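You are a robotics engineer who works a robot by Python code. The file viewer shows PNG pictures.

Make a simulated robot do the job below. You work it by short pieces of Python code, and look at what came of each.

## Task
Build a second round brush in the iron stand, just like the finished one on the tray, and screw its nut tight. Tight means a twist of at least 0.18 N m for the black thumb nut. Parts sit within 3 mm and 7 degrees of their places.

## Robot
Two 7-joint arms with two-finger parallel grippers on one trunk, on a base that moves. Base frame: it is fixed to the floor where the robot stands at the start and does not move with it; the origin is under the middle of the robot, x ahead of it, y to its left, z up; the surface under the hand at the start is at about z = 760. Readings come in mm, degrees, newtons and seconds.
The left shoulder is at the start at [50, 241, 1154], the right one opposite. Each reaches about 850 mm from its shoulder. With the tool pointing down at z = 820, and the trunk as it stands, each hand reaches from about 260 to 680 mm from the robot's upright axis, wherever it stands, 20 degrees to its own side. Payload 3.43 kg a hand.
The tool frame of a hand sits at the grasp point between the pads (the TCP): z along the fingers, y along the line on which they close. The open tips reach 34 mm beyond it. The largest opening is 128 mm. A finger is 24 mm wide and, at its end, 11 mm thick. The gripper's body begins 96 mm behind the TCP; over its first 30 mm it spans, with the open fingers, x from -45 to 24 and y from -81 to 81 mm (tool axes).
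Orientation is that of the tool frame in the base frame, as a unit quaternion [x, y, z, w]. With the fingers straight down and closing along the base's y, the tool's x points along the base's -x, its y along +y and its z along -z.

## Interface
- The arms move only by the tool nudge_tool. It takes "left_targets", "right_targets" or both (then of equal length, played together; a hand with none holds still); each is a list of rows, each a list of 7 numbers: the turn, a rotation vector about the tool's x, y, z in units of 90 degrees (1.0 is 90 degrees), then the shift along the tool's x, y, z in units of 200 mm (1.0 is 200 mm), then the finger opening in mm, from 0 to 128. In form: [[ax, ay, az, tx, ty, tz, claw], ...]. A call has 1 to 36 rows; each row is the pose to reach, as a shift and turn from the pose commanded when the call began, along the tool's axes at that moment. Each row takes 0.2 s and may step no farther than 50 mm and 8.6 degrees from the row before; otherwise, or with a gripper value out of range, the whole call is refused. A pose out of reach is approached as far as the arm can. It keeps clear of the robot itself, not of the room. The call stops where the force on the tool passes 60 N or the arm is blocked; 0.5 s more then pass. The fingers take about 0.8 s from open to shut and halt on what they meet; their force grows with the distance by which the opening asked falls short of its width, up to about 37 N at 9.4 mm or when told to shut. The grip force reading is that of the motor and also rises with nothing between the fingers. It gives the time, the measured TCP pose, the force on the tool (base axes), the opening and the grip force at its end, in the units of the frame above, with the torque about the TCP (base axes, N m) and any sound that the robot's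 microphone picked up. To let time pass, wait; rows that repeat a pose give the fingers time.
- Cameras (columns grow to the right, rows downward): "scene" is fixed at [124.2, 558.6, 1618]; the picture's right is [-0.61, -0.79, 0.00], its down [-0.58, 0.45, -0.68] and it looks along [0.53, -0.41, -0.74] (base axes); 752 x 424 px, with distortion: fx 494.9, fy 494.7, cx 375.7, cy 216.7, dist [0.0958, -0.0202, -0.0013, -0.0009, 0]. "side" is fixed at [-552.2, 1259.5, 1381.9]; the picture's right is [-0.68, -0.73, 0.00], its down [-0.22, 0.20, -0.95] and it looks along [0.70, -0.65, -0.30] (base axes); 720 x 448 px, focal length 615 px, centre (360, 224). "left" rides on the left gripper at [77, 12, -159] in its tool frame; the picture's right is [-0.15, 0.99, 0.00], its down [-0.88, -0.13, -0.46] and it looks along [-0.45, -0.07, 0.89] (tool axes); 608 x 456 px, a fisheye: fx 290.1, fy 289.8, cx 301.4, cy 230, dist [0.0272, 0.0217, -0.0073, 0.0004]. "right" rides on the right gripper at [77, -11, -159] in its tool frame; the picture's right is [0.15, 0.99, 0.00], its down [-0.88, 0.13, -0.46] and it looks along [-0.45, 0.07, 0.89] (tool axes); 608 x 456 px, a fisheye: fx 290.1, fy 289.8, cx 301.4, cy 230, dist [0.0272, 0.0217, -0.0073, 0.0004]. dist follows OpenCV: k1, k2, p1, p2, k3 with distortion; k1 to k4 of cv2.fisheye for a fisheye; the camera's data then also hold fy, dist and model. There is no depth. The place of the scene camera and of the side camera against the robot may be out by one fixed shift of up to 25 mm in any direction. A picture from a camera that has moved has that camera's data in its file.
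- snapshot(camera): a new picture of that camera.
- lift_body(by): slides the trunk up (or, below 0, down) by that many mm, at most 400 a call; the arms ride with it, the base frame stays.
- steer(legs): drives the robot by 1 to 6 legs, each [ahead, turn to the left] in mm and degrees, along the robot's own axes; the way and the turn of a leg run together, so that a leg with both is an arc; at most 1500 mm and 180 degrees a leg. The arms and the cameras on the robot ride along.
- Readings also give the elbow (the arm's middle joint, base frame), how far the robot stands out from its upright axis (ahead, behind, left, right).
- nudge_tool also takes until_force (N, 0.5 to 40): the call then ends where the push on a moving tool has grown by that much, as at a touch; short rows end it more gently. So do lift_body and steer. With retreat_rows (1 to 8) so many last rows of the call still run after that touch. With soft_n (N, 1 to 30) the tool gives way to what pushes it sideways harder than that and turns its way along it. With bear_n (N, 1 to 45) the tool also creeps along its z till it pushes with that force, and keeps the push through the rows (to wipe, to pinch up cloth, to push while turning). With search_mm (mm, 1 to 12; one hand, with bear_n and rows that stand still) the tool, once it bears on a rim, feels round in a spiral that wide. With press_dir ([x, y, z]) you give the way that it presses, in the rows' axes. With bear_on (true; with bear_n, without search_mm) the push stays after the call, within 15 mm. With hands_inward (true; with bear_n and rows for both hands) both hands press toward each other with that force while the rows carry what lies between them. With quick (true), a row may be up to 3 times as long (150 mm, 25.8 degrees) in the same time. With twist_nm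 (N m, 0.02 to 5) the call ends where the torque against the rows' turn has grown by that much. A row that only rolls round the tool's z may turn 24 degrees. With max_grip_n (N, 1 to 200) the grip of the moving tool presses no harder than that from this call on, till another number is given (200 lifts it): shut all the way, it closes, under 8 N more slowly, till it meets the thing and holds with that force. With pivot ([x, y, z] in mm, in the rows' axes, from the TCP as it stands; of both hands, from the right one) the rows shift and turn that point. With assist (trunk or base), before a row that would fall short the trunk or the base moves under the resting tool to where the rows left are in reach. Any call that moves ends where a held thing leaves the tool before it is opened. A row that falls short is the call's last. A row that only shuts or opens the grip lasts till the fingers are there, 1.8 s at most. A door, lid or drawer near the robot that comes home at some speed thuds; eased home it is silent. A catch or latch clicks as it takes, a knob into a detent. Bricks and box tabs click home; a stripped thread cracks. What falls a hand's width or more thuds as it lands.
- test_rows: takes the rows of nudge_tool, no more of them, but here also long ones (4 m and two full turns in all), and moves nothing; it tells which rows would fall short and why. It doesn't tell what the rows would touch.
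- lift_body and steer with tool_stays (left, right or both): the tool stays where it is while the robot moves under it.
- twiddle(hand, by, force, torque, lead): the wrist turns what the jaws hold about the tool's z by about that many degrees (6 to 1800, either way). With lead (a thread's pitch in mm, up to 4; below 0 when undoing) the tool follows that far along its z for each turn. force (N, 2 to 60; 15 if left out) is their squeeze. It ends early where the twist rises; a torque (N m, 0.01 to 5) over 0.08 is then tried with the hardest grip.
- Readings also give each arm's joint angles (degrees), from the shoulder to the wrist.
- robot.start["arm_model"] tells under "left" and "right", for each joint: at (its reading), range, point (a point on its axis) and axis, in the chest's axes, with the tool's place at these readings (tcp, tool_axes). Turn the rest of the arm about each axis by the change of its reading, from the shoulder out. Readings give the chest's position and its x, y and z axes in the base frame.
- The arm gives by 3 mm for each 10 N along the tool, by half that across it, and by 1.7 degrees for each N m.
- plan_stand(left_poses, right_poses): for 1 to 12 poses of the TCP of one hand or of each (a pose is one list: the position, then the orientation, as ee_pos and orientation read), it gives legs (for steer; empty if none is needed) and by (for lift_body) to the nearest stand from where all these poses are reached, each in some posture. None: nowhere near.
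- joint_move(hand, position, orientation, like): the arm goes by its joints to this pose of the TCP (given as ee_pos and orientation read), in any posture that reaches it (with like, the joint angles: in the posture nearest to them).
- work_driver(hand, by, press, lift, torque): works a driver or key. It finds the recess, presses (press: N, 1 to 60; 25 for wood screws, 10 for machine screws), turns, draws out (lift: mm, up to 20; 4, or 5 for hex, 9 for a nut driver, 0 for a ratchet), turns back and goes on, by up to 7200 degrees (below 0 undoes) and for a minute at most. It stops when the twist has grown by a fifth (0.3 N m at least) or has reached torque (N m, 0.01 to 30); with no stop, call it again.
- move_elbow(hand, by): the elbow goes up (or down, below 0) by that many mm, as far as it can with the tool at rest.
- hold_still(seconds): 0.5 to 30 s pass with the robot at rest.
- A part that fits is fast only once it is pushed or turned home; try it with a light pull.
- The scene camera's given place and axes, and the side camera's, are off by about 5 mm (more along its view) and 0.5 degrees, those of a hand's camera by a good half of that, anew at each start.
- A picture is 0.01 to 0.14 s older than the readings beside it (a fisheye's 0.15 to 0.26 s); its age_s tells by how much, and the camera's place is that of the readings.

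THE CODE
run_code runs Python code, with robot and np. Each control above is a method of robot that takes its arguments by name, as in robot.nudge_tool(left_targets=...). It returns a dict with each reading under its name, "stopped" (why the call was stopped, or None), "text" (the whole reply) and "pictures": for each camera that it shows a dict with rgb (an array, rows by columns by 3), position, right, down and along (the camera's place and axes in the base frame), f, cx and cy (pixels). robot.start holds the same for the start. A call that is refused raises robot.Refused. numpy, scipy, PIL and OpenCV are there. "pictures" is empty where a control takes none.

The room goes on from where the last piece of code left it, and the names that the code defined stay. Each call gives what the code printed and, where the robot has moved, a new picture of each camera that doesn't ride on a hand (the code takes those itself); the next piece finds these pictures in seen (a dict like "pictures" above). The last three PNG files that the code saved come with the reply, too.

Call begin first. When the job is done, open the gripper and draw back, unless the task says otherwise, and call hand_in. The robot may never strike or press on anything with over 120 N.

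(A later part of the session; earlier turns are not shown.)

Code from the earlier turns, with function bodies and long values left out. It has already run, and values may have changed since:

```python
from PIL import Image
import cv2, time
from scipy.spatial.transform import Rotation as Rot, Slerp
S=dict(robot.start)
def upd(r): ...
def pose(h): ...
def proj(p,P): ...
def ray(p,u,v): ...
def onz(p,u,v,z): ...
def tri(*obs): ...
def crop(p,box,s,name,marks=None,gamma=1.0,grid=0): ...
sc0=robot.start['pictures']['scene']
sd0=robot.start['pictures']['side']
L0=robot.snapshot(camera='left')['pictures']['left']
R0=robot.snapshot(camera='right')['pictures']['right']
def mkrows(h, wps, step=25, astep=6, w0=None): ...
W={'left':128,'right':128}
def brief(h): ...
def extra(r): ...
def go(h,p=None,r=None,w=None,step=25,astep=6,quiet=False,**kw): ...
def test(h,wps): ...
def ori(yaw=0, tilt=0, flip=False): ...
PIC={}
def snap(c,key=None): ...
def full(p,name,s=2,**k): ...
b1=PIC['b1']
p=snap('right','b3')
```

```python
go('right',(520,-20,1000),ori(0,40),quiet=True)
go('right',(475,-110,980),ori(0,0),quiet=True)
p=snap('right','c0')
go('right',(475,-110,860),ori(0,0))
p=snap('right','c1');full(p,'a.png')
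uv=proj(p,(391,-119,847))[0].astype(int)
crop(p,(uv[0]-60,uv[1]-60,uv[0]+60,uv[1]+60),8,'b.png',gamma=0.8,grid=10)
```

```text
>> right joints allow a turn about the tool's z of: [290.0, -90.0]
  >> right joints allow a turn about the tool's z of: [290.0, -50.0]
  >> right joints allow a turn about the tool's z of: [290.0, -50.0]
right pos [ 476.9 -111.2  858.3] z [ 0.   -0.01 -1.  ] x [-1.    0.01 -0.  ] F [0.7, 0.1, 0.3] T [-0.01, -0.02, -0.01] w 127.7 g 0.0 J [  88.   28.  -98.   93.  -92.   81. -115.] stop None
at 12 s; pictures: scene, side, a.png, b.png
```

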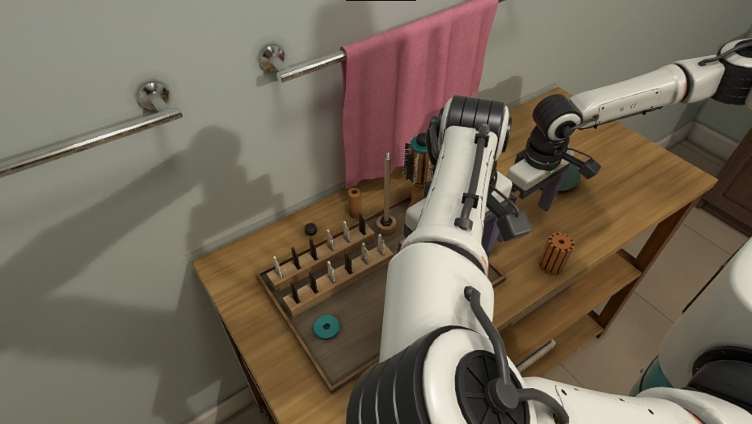

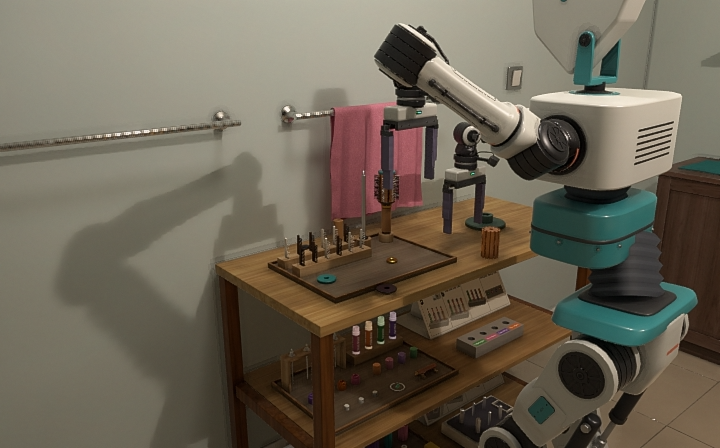

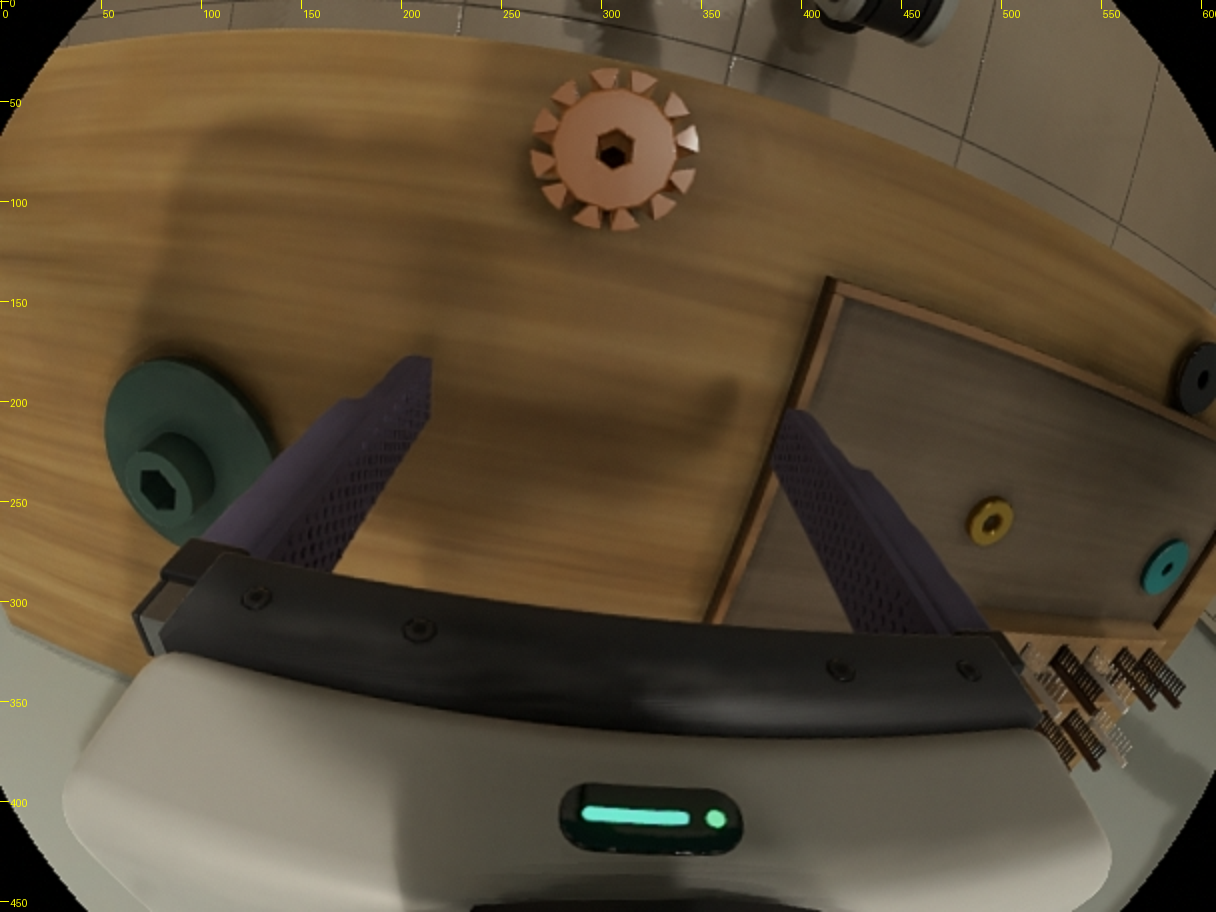

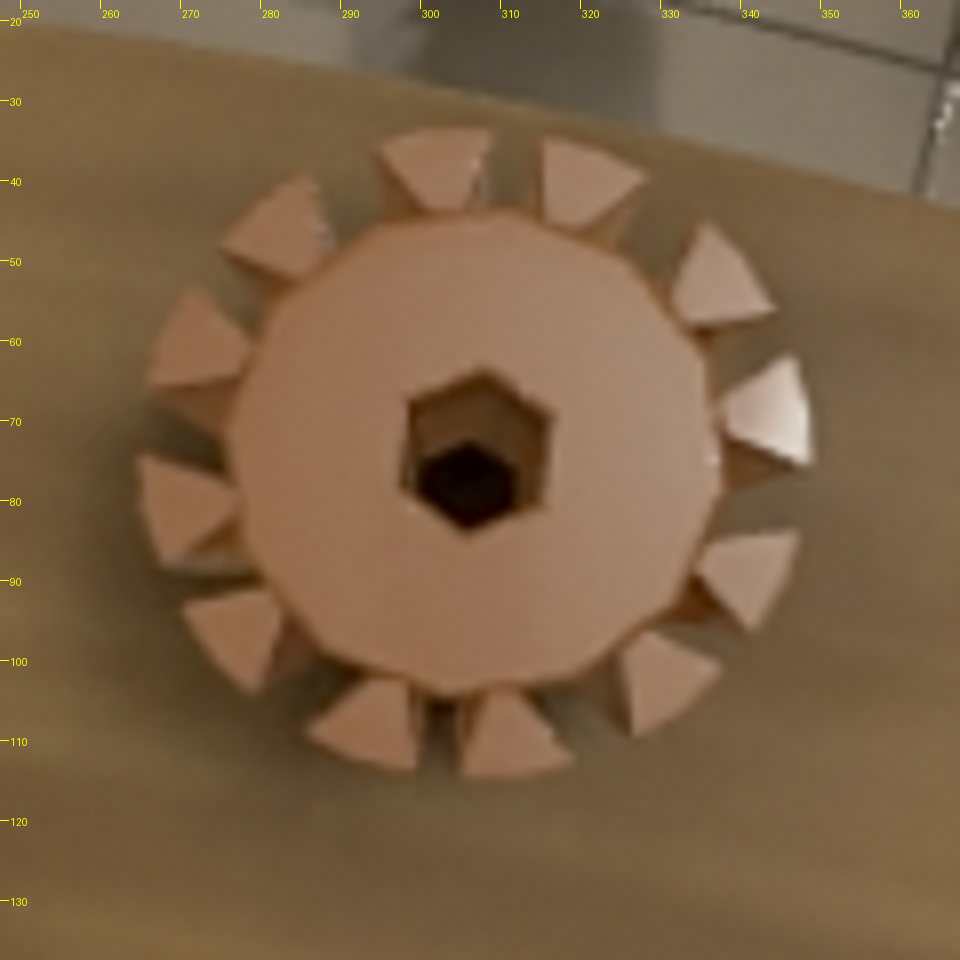

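```python
def rect(p,c,half,res=8,ex=(0,-1,0),ey=(-1,0,0),interp=cv2.INTER_CUBIC):
    # image right = ex, image down = ey ; default: top view, +x up, +y left
    hx,hy=(half,half) if np.isscalar(half) else half
    nx=int(2*hx*res);ny=int(2*hy*res)
    a=(np.arange(nx)-(nx-1)/2)/res;b=(np.arange(ny)-(ny-1)/2)/res
    A,B=np.meshgrid(a,b)
    P=np.array(c,float)+A.reshape(-1,1)*np.array(ex,float)+B.reshape(-1,1)*np.array(ey,float)
    uv=proj(p,P).astype(np.float32).reshape(ny,nx,2)
    return cv2.remap(p['rgb'],uv[...,0],uv[...,1],interp)
def tile(ims,name,cols=3,gamma=1,cross=True):
    h=max(i.shape[0] for i in ims);w=max(i.shape[1] for i in ims);rows=-(-len(ims)//cols)
    T=np.zeros((rows*(h+4),min(cols,len(ims))*(w+4),3),np.uint8)
    for k,i in enumerate(ims):
        i=np.array(i)
        if i.ndim==2:i=np.dstack([i]*3)
        if gamma!=1:i=(255*(i/255.)**gamma).astype(np.uint8)
        i=np.ascontiguousarray(i)
        if cross:
            cx,cy=i.shape[1]//2,i.shape[0]//2
            cv2.line(i,(cx-5,cy),(cx+5,cy),(0,255,0),1);cv2.line(i,(cx,cy-5),(cx,cy+5),(0,255,0),1)
        T[(k//cols)*(h+4):(k//cols)*(h+4)+i.shape[0],(k%cols)*(w+4):(k%cols)*(w+4)+i.shape[1]]=i
    Image.fromarray(T).save(name)
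def mount(p):
    t,r=p['tool'];Rc=np.c_[p['right'],p['down'],p['along']]
    return r.inv().apply(p['position']-t), (r.inv()*Rot.from_matrix(Rc)).as_rotvec(degrees=True)
for k in PIC: print(k,mount(PIC[k]))
views=[((440,-130,930),ori(0,0)),((470,-220,900),ori(-45,0)),((440,-250,910),ori(-85,0)),((560,-330,900),ori(-45,0)),((620,-330,850),ori(0,10)),((520,-300,880),ori(0,15)),((470,-200,910),ori(40,0)),((450,-60,910),ori(60,0))]
for v in views: test('right',[(v[0],v[1],128)])
```

```text
b1 (array([  78.99,  -11.67, -157.31]), array([-22.44, -19.29,  79.82]))
b2 (array([  77.87,  -12.7 , -155.95]), array([-22.57, -19.14,  79.94]))
b3 (array([  75.15,  -13.73, -159.48]), array([-22.36, -19.26,  79.88]))
c0 (array([  75.37,  -11.25, -157.9 ]), array([-22.3 , -19.37,  80.06]))
c1 (array([  77.52,  -11.62, -159.29]), array([-22.46, -19.19,  79.99]))
every row is in reach
every row is in reach
every row is in reach
every row is in reach
every row is in reach
every row is in reach
every row is in reach
every row is in reach
at 12 s; pictures: scene, side
```

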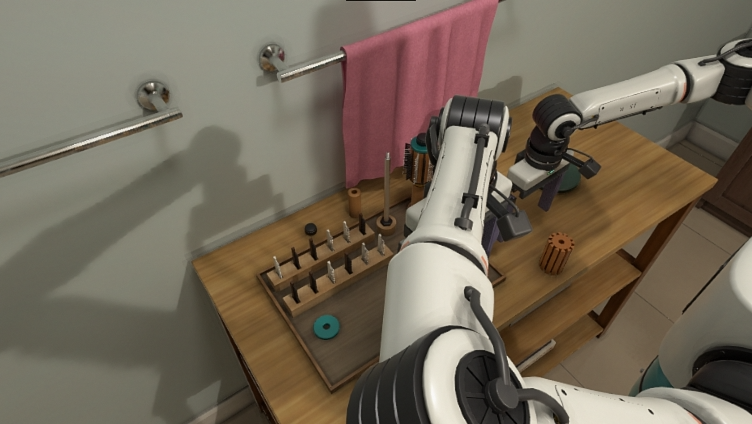

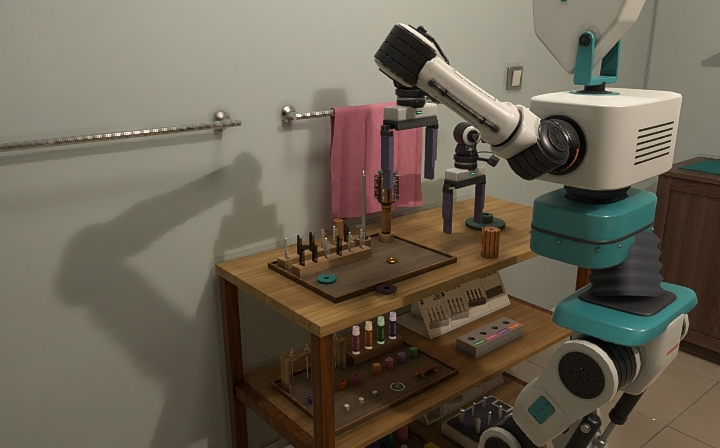

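```python
CMD={h:pose(h) for h in('left','right')}
def mkrows(h,wps,step=25,astep=6):
    p0,r0=CMD[h];rows=[];pa,ra=p0,r0;poses=[]
    for p,r,w in wps:
        p=np.array(p,float);dv=(ra.inv()*r).as_rotvec()
        n=max(1,int(np.ceil(max(np.linalg.norm(p-pa)/step,np.degrees(np.linalg.norm(dv))/astep)-1e-6)))
        for i in range(1,n+1):
            pi=pa+(p-pa)*i/n;ri=ra*Rot.from_rotvec(dv*i/n)
            rows.append([float(x) for x in list((r0.inv()*ri).as_rotvec()/(np.pi/2))+list(r0.inv().apply(pi-p0)/200)+[w]]);poses.append((pi,ri))
        pa,ra=p,r
    return rows,poses
def extra(r):
    keys=set(robot.start.keys())
    for l in r['text'].split('\n'):
        if l.split(':')[0] not in keys and l.strip() and 'joints allow' not in l: print('  >>',l)
def brief(h):
    p,r=pose(h);pc,rc=CMD[h]
    print(h,'pos',p,'-cmd',p-pc,(r*rc.inv()).as_rotvec(degrees=True),'F',S[h+'_force'],'T',S[h+'_ft_torque'],'w',S[h+'_width'],'g',S[h+'_grip_force'],'J',np.round(S[h+'_joint angles']).astype(int),'stop',S.get('stopped'))
def go(h,p=None,r=None,w=None,step=25,astep=6,quiet=False,hold=0,**kw):
    p0,r0=CMD[h]
    if p is None:p=p0
    if r is None:r=r0
    if w is None:w=W[h]
    W[h]=w
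    for it in range(6):
        rows,poses=mkrows(h,[(p,r,w)]*(1+hold),step,astep)
        res=upd(robot.nudge_tool(**{h+'_targets':rows[:36]},**kw))
        extra(res)
        CMD[h]=poses[:36][-1]
        if res['stopped'] or np.linalg.norm(pose(h)[0]-CMD[h][0])>8:
            CMD[h]=pose(h);print('  !! resync',res['stopped']);break
        if len(rows)<=36:break
    if not quiet: brief(h)
    return res
def test(h,wps):
    rows,_=mkrows(h,wps,1000,90)
    t=robot.test_rows(**{h+'_targets':rows})['text'];print(t);return t
def snap(c,key=None):
    p=robot.snapshot(camera=c)['pictures'][c]
    if c in('left','right'): p['tool']=pose(c);p['cmd']=CMD[c];p['hand']=c;p['J']=np.array(S[c+'_joint angles']);p['chest']=np.array(S['chest position'])
    if key: PIC[key]=p
    return p
snap('right','c1')
go('right',(475,-110,930),quiet=True)
for i,v in enumerate(views):
    go('right',v[0],v[1]);upd(robot.hold_still(seconds=0.5));p=snap('right','v%d'%i)
    t,r=p['cmd'];print('   cam in cmd',r.inv().apply(p['position']-t),'in tool',mount(p)[0])
tile([PIC['v%d'%i]['rgb'] for i in range(8)],'a.png',cols=3)
```

```text
right pos [ 441.  -131.3  932.4] -cmd [ 1.  -1.3  2.4] [ 0.57 -0.23  0.11] F [0.0, -0.7, 0.1] T [-0.03, -0.01, 0.0] w 127.7 g 0.2 J [  95   36  -94  105  -86   88 -111] stop None
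   cam in cmd [  76.6  -14.2 -160.6] in tool [  77.31  -11.89 -158.53]
right pos [ 471.7 -221.6  899.5] -cmd [ 1.7 -1.6 -0.5] [0.09 0.21 0.08] F [-0.3, 0.0, -0.1] T [0.02, 0.03, 0.04] w 127.7 g 0.2 J [ 92  46 -95 100 -89  86 -82] stop None
   cam in cmd [  73.75  -11.53 -159.  ] in tool [  77.42  -10.23 -160.61]
right pos [ 439.7 -250.7  910.9] -cmd [-0.3 -0.7  0.9] [ 0.41 -0.06 -0.06] F [-0.2, 0.0, 0.4] T [-0.04, 0.03, 0.02] w 127.7 g 0.1 J [ 94  54 -96 108 -89  86 -41] stop None
   cam in cmd [  74.36  -12.37 -160.6 ] in tool [  76.17  -12.36 -159.45]
right pos [ 560.2 -330.1  899.3] -cmd [ 0.2 -0.1 -0.7] [0.49 0.29 0.08] F [-0.6, -0.3, 0.3] T [-0.02, 0.0, 0.0] w 127.7 g 0.0 J [  91   45  -94   71  -88   87 -109] stop None
   cam in cmd [  77.22  -12.59 -161.1 ] in tool [  77.99  -11.94 -161.57]
right pos [ 619.3 -330.4  850.7] -cmd [-0.7 -0.4  0.7] [0.09 0.02 0.24] F [-0.3, 0.7, 0.1] T [0.0, -0.02, -0.01] w 127.7 g 0.0 J [  85   41  -94   63  -94   72 -157] stop None
   cam in cmd [  78.57  -13.9  -159.67] in tool [  77.71  -13.01 -158.71]
right pos [ 519.1 -301.2  882.6] -cmd [-0.9 -1.2  2.6] [ 0.36 -0.29 -0.07] F [-0.4, 0.3, -0.1] T [-0.02, 0.03, -0.02] w 127.7 g 0.0 J [  89   58  -96  102 -103   72 -134] stop None
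   cam in cmd [  77.77  -14.3  -161.43] in tool [  77.07  -11.71 -159.4 ]
right pos [ 469.1 -200.6  911.4] -cmd [-0.9 -0.6  1.4] [ 0.15 -0.07 -0.01] F [0.3, 0.5, -0.2] T [0.0, 0.01, 0.03] w 127.7 g 0.0 J [  92   44  -94  100  -89   87 -163] stop None
   cam in cmd [  78.55  -12.41 -160.2 ] in tool [  77.03  -12.   -158.79]
right pos [450.6 -61.7 911.8] -cmd [ 0.6 -1.7  1.8] [ 0.02 -0.26 -0.25] F [-0.5, -0.9, 0.0] T [-0.03, 0.0, 0.0] w 127.7 g 0.0 J [  92   23  -94   96  -88   86 -166] stop None
   cam in cmd [  78.9   -11.95 -160.  ] in tool [  76.82  -11.18 -158.75]
at 31 s; pictures: scene, side, a.png
```

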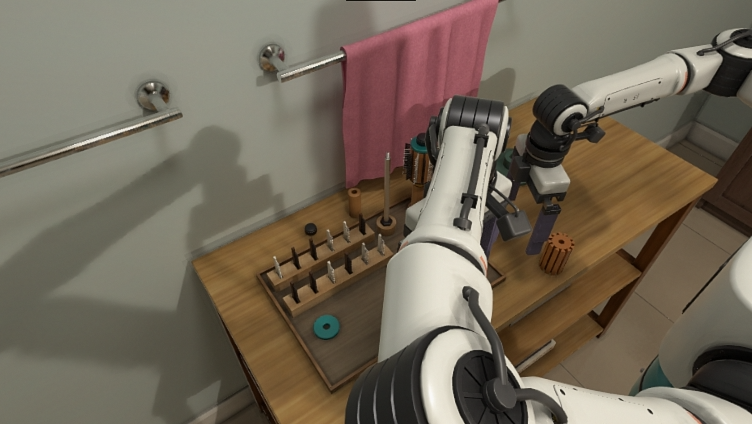

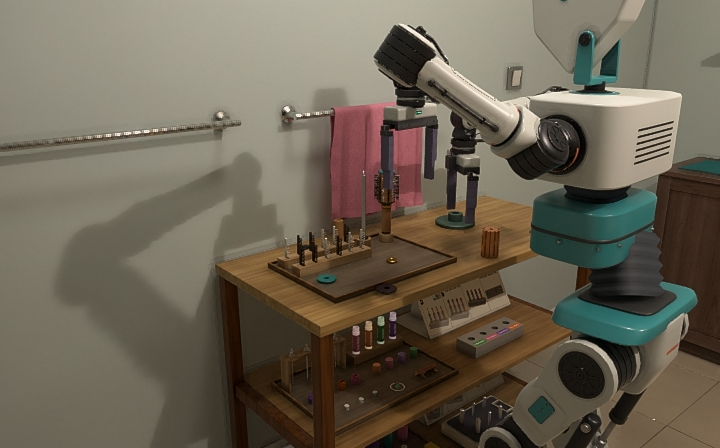

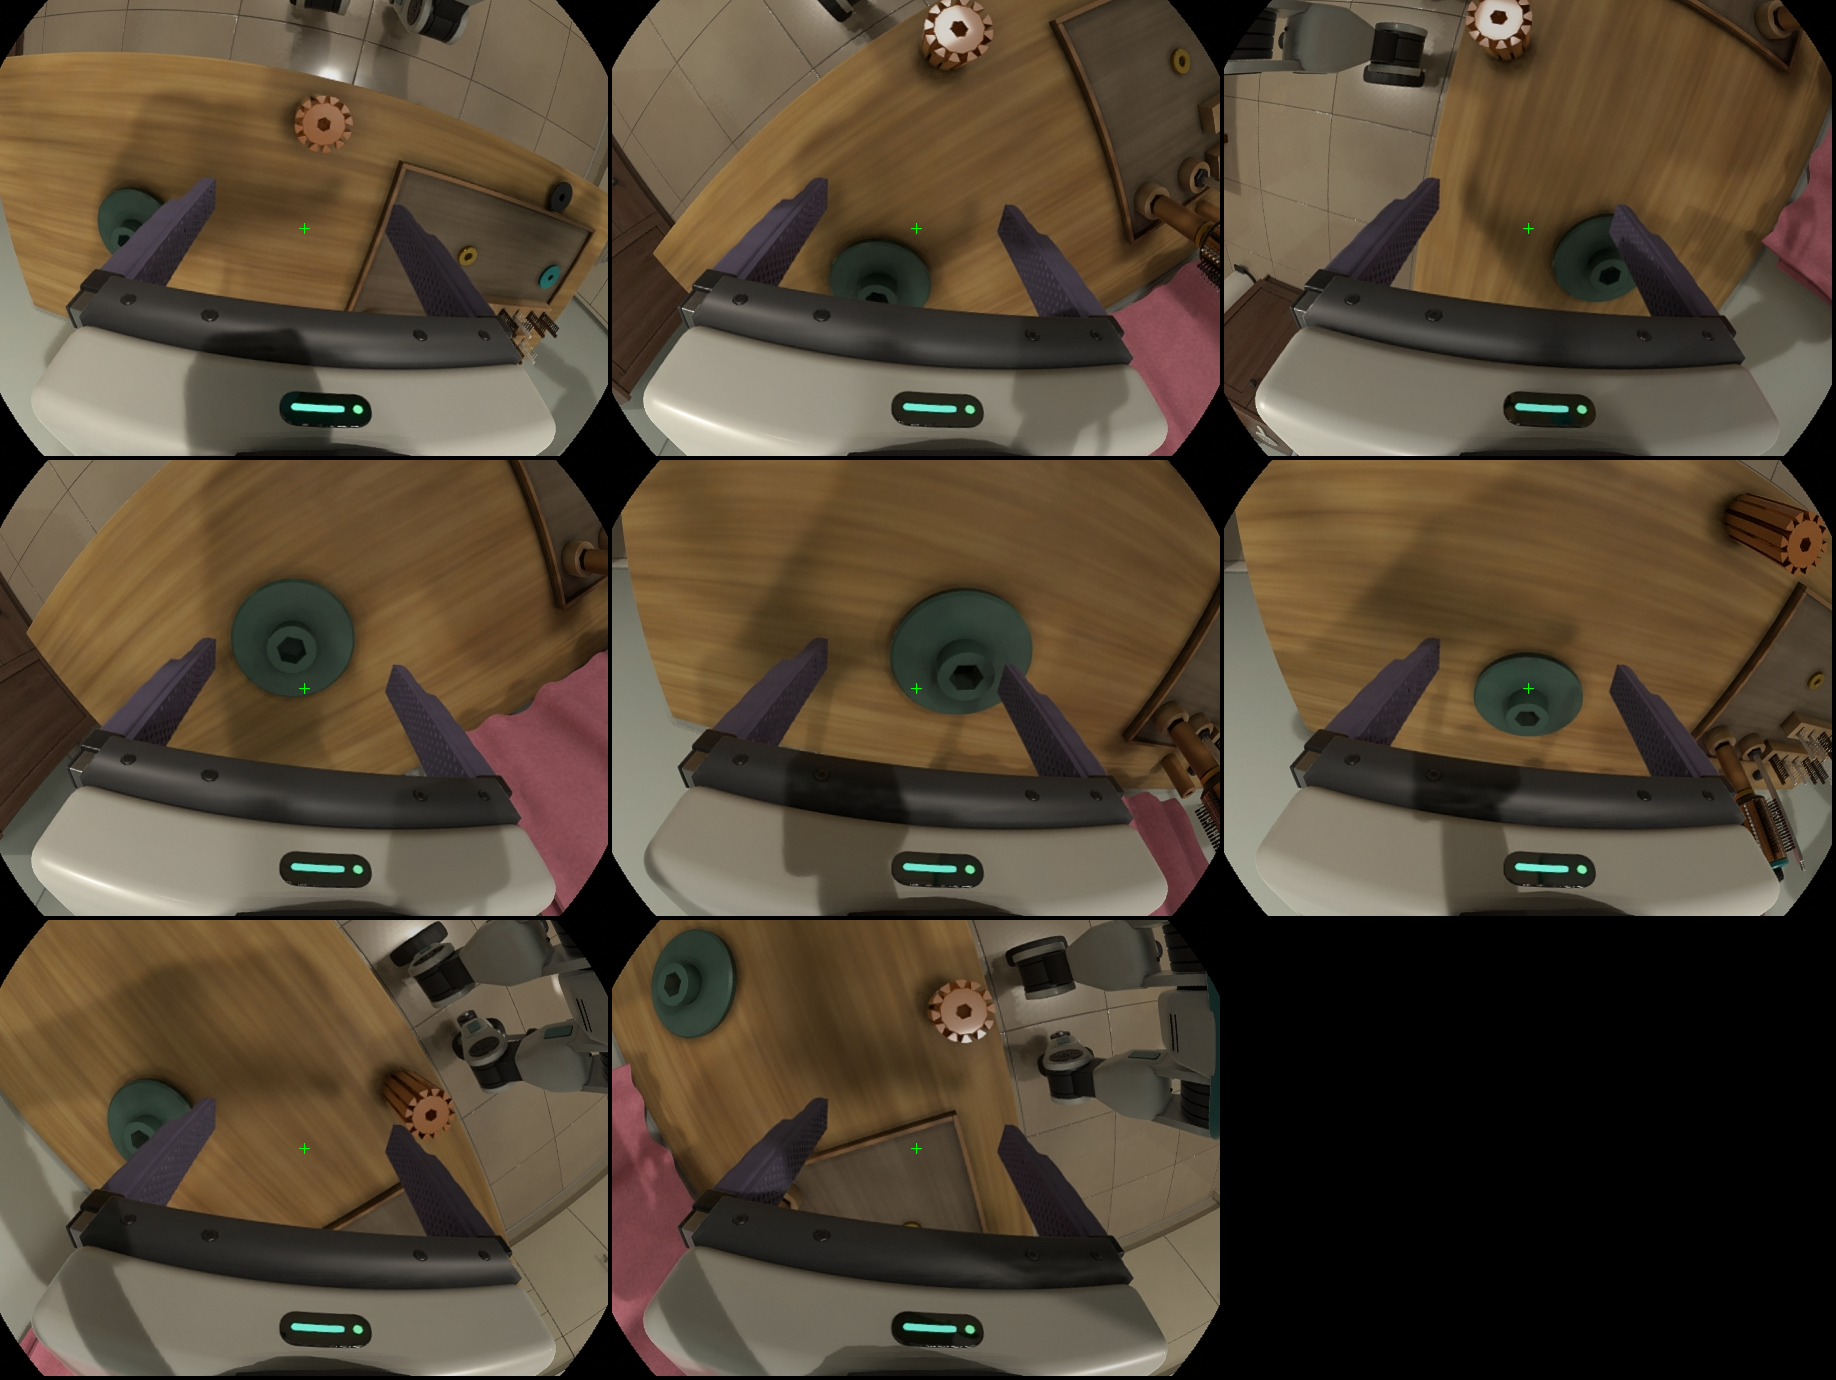

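```python
v=lambda i:PIC['v%d'%i]
Xb,e=tri((v(0),324,124),(v(1),959-612,29),(v(2),1499-1224,17),(v(5),1805-1224,545-460),(v(6),431,1115-920),(v(7),964-612,1011-920),(PIC['c1'],307,73.7));print(Xb,e)
Xs,e=tri((v(2),1611-1224,274),(v(3),291,650-460),(v(4),966-612,677-460),(v(5),1527-1224,718-460),(v(7),672-612,985-920),(PIC['c1'],78.5,243.5));print(Xs,e)
keysb=['c0','c1','v0','v1','v2','v5','v6','v7']
tile([rect(PIC[k],Xb,30,7) for k in keysb],'a.png',cols=4)
keyss=['c0','c1','v2','v3','v4','v5','v7']
tile([rect(PIC[k],Xs,30,7) for k in keyss],'b.png',cols=4,gamma=0.6)
```

```text
[ 387.8  -120.99  840.87] [array([-1.9, -0.6]), array([-0.8, -2.1]), array([-0.8, -3.2]), array([-0.5, -0.2]), array([-1.1,  0.8]), array([-2.5,  0.7]), array([-1. , -0.8])]
[ 561.04 -299.92  858.48] [array([28.5, -1.9]), array([ 45.1, -10.4]), array([ 27.6, -65.1]), array([ -4.9, -12.6]), array([  5.8, -66.2]), array([-4.2, 40.6])]
at 31 s; pictures: a.png, b.png
```

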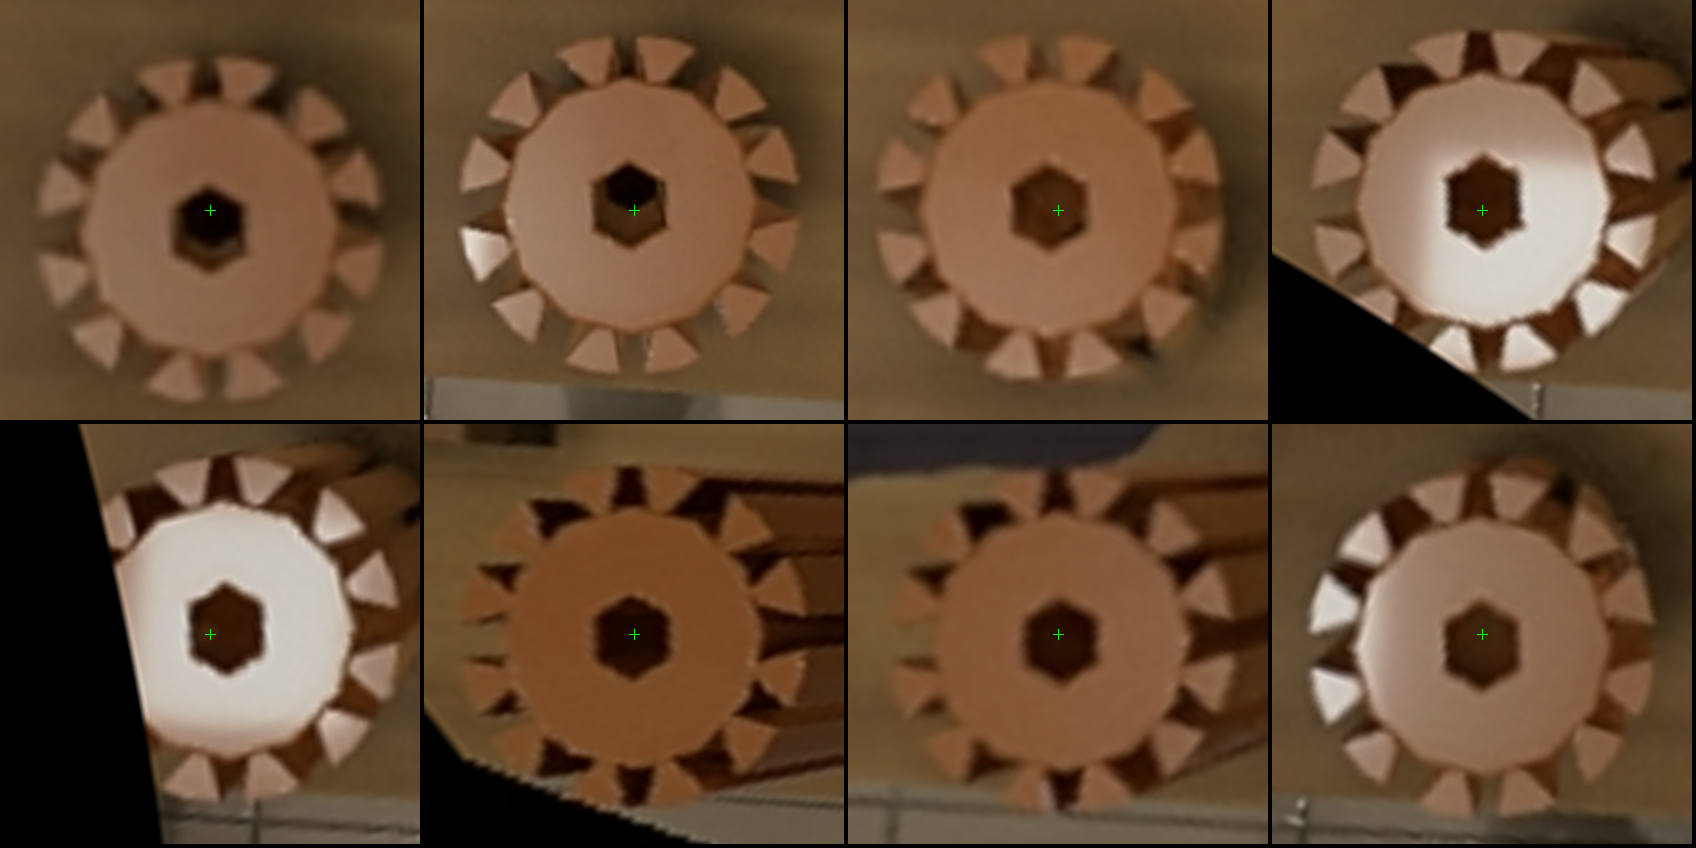

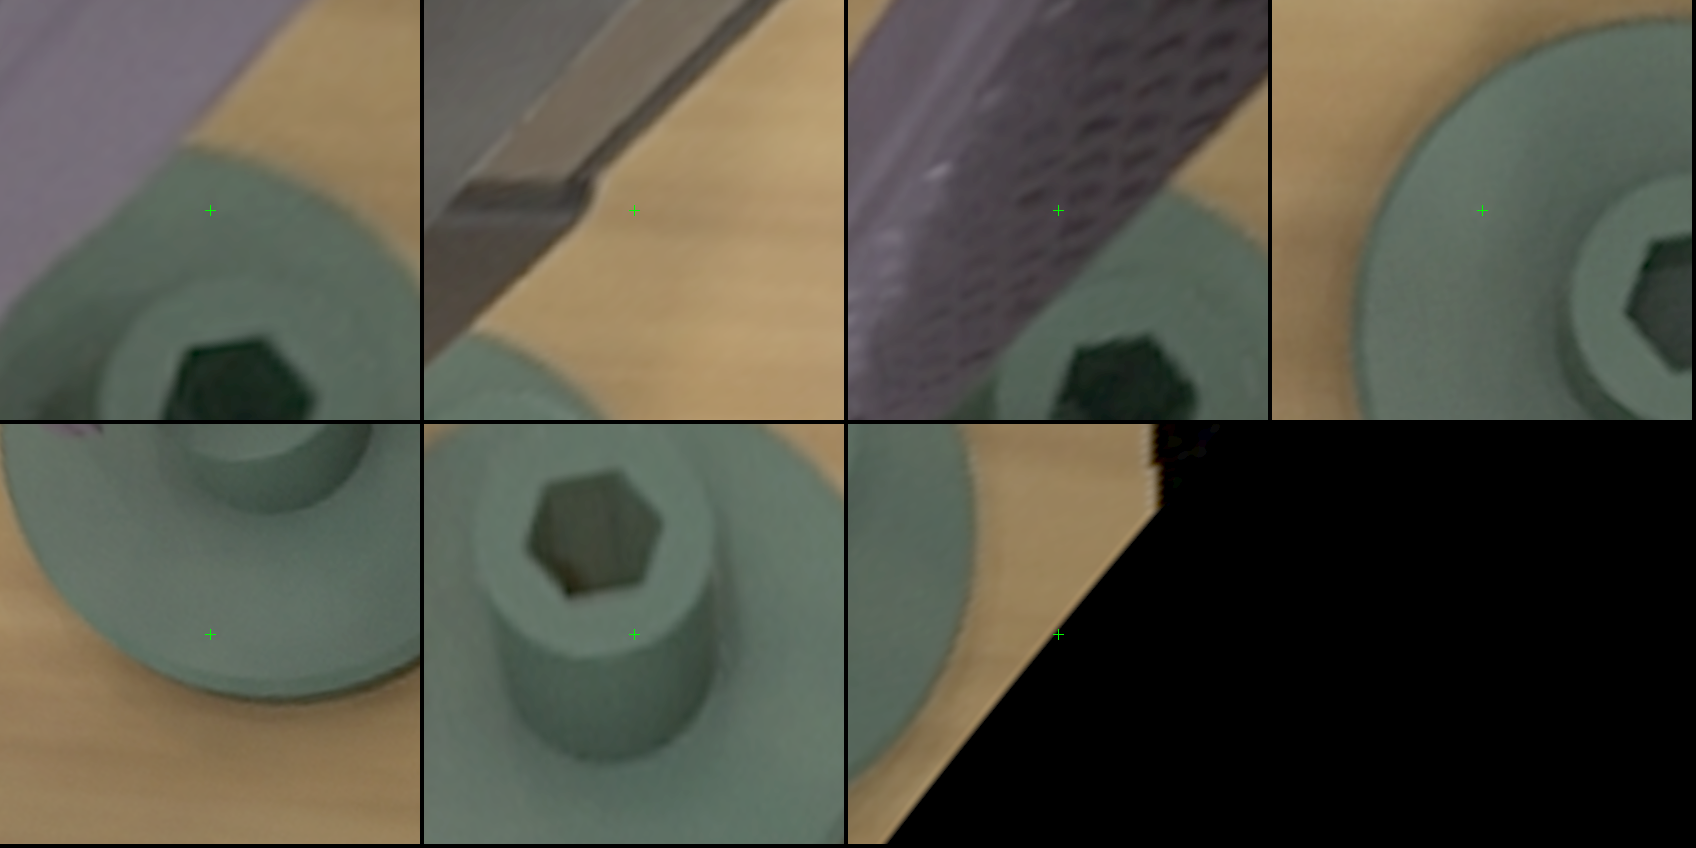

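```python
obs=[('L0',L0,70.5,281.5),('c1',PIC['c1'],78.5,243.5),('v0',v(0),124,240),('v1',v(1),877-612,300),('v2',v(2),1611-1224,274),('v3',v(3),291,650-460),('v4',v(4),966-612,677-460),('v5',v(5),1527-1224,718-460),('v6',v(6),139,1139-920),('v7',v(7),672-612,985-920)]
for n,p,a,b in obs: print(n,onz(p,a,b,800),onz(p,a,b,810),onz(p,a,b,790))
print(tri(*[o[1:] for o in obs[:2]]))
print(tri(*[o[1:] for o in obs[-3:]]))
im=[crop(sd0,(420,190,520,260),6,None),crop(seen['side'],(420,190,520,260),6,None),crop(sc0,(480,120,600,210),5,None),crop(seen['scene'],(480,120,600,210),5,None)]
tile(im,'a.png',cols=2,cross=False)
```

```text
L0 [ 567.02 -337.34  800.  ] [ 560.63 -323.59  810.  ] [ 573.42 -351.1   790.  ]
c1 [ 559.52 -338.9   800.  ] [ 552.14 -328.9   810.  ] [ 566.9 -348.9  790. ]
v0 [ 559.16 -344.34  800.  ] [ 552.42 -337.45  810.  ] [ 565.9  -351.23  790.  ]
v1 [ 563.56 -342.04  800.  ] [ 557.62 -335.63  810.  ] [ 569.5  -348.45  790.  ]
v2 [ 564.71 -343.53  800.  ] [ 559.4  -337.37  810.  ] [ 570.01 -349.68  790.  ]
v3 [ 562.81 -344.8   800.  ] [ 560.27 -342.48  810.  ] [ 565.35 -347.12  790.  ]
v4 [ 639.75 -287.05  800.  ] [ 633.3  -289.98  810.  ] [ 646.2  -284.11  790.  ]
v5 [ 638.4  -286.62  800.  ] [ 627.49 -287.9   810.  ] [ 649.3  -285.33  790.  ]
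v6 [ 638.24 -288.98  800.  ] [ 630.08 -287.91  810.  ] [ 646.39 -290.05  790.  ]
v7 [ 639.23 -284.88  800.  ] [ 631.14 -279.3   810.  ] [ 647.32 -290.46  790.  ]
(array([ 575.34, -358.47,  782.6 ]), [array([ 0.2, -1. ]), array([-0.8,  2. ])])
(array([ 641.56, -287.44,  796.72]), [array([-1.1, -0.3]), array([0.9, 1.4]), array([-0. , -0.7])])
Traceback (most recent call last):
  File "code11", line 7, in <module>
    tile(im,'a.png',cols=2,cross=False)
    ~~~~^^^^^^^^^^^^^^^^^^^^^^^^^^^^^^^
  File "code8", line 12, in tile
    h=max(i.shape[0] for i in ims);w=max(i.shape[1] for i in ims);rows=-(-len(ims)//cols)
  File "code8", line 12, in <genexpr>
    h=max(i.shape[0] for i in ims);w=max(i.shape[1] for i in ims);rows=-(-len(ims)//cols)
          ^^^^^^^
AttributeError: 'Image' object has no attribute 'shape'. Did you mean: 'save'?
at 31 s; pictures: none, as the robot has not moved
```

```python
_tile=tile
def tile(ims,name,**k): _tile([np.array(i) for i in ims],name,**k)
tile([crop(sd0,(250,150,530,310),3.2,None),crop(seen['side'],(250,150,530,310),3.2,None),crop(sc0,(240,110,620,400),2.3,None),crop(seen['scene'],(240,110,620,400),2.3,None)],'a.png',cols=2,cross=False)
Xs0,e=tri(*[o[1:] for o in obs[1:6]]);print(Xs0,e)
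Xs,e=tri(*[o[1:] for o in obs[6:]]);print(Xs,e)
tile([rect(PIC[k],Xs0,30,7) for k in['c0','c1','v2','v3']]+[rect(PIC[k],Xs,30,7) for k in['v4','v5','v6','v7']],'b.png',cols=4,gamma=0.6)
```

```text
[ 565.44 -346.72  793.78] [array([-0.8,  0.9]), array([1.4, 1.5]), array([-1.4, -0.7]), array([-1.7, -0.8]), array([0.3, 1.1])]
[ 640.83 -287.07  797.72] [array([-0.7, -0.5]), array([-0.7, -0.1]), array([1. , 1.6]), array([-0.1, -0.8])]
at 31 s; pictures: a.png, b.png
```

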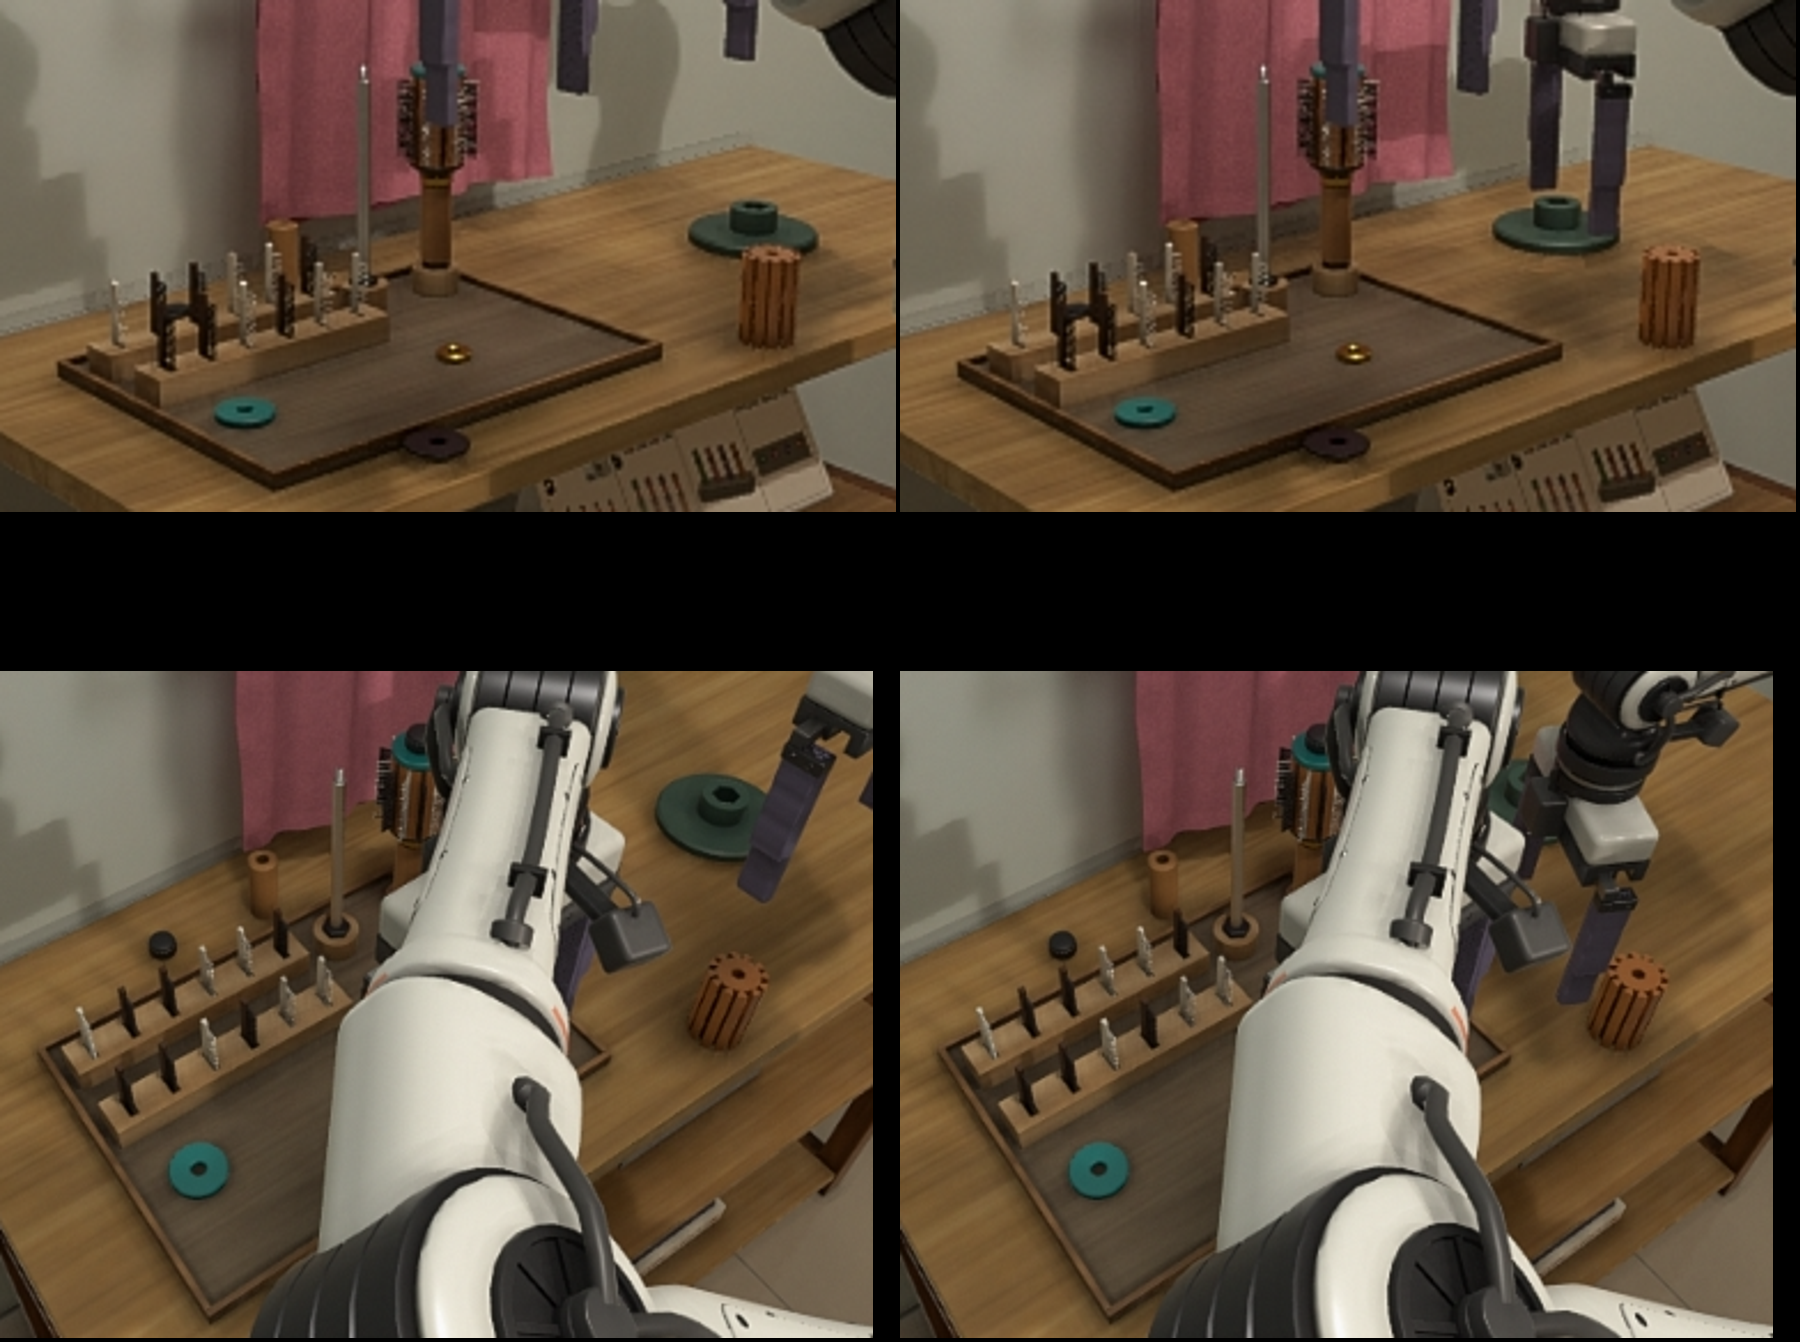

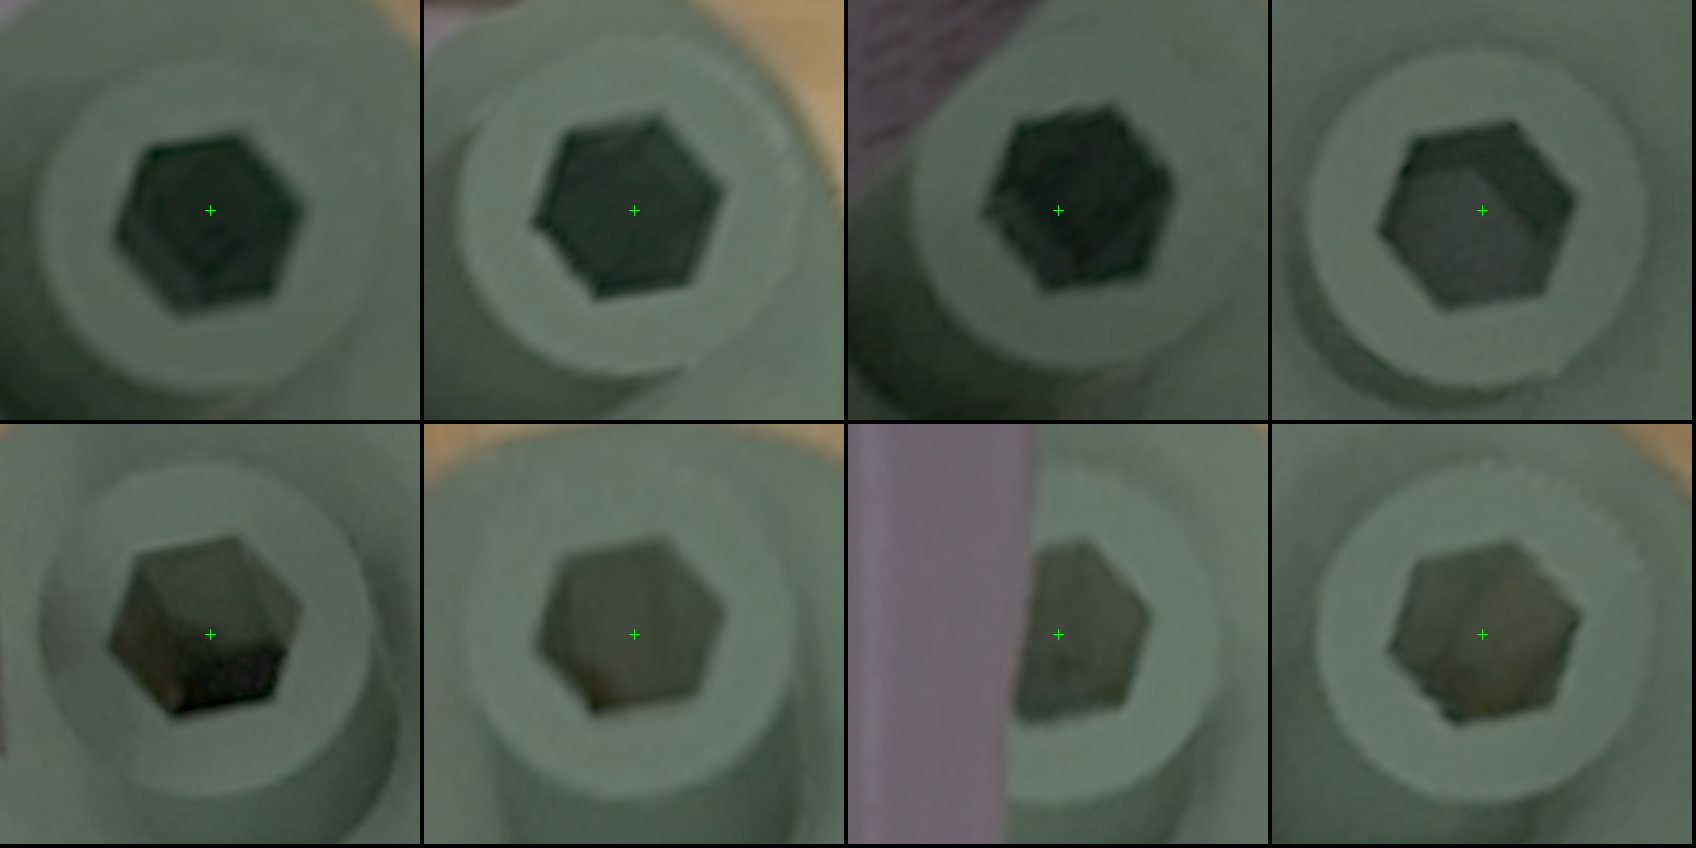

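```python
tile([rect(PIC['v2'],(200,0,75),(400,300),1.1),rect(PIC['v7'],(200,0,75),(400,300),1.1),rect(R0,(200,0,75),(400,300),1.1),rect(L0,(200,0,75),(400,300),1.1)],'a.png',cols=2,gamma=0.8)
go('right',(450,-250,1000),ori(0,0))
test('left',[((660,290,930),ori(0,15),128)])
go('left',(660,290,930),ori(0,15))
p=snap('left','r0');full(p,'b.png')
```

```text
right pos [ 446.8 -251.1 1001.2] -cmd [-3.2 -1.1  1.2] [ 0.46  0.23 -0.11] F [-0.2, -0.7, -0.1] T [0.02, 0.02, -0.05] w 127.7 g 0.2 J [ 104   52  -93  104  -79   96 -128] stop None
left hand would fall short: row 1 (row 1: joint 1, 2 at its end (1 is at the shoulder); short by 44.0 mm and 2.0 degrees; another posture of the arm reaches the last pose; with assist the robot looks for a place from which the rows are in reach)
  >> left hand out of reach, approached as far as the arm can: row 12 (row 12: joint 1, 2 at its end (1 is at the shoulder); short by 18.0 mm and 1.0 degrees)
  !! resync None
left pos [622.2 281.3 947.5] -cmd [0. 0. 0.] [0. 0. 0.] F [0.4, 0.0, 0.6] T [0.02, 0.04, 0.03] w 127.8 g 0.1 J [-66 147  51  70 112 -63  29] stop None
at 36 s; pictures: scene, side, a.png, b.png
```

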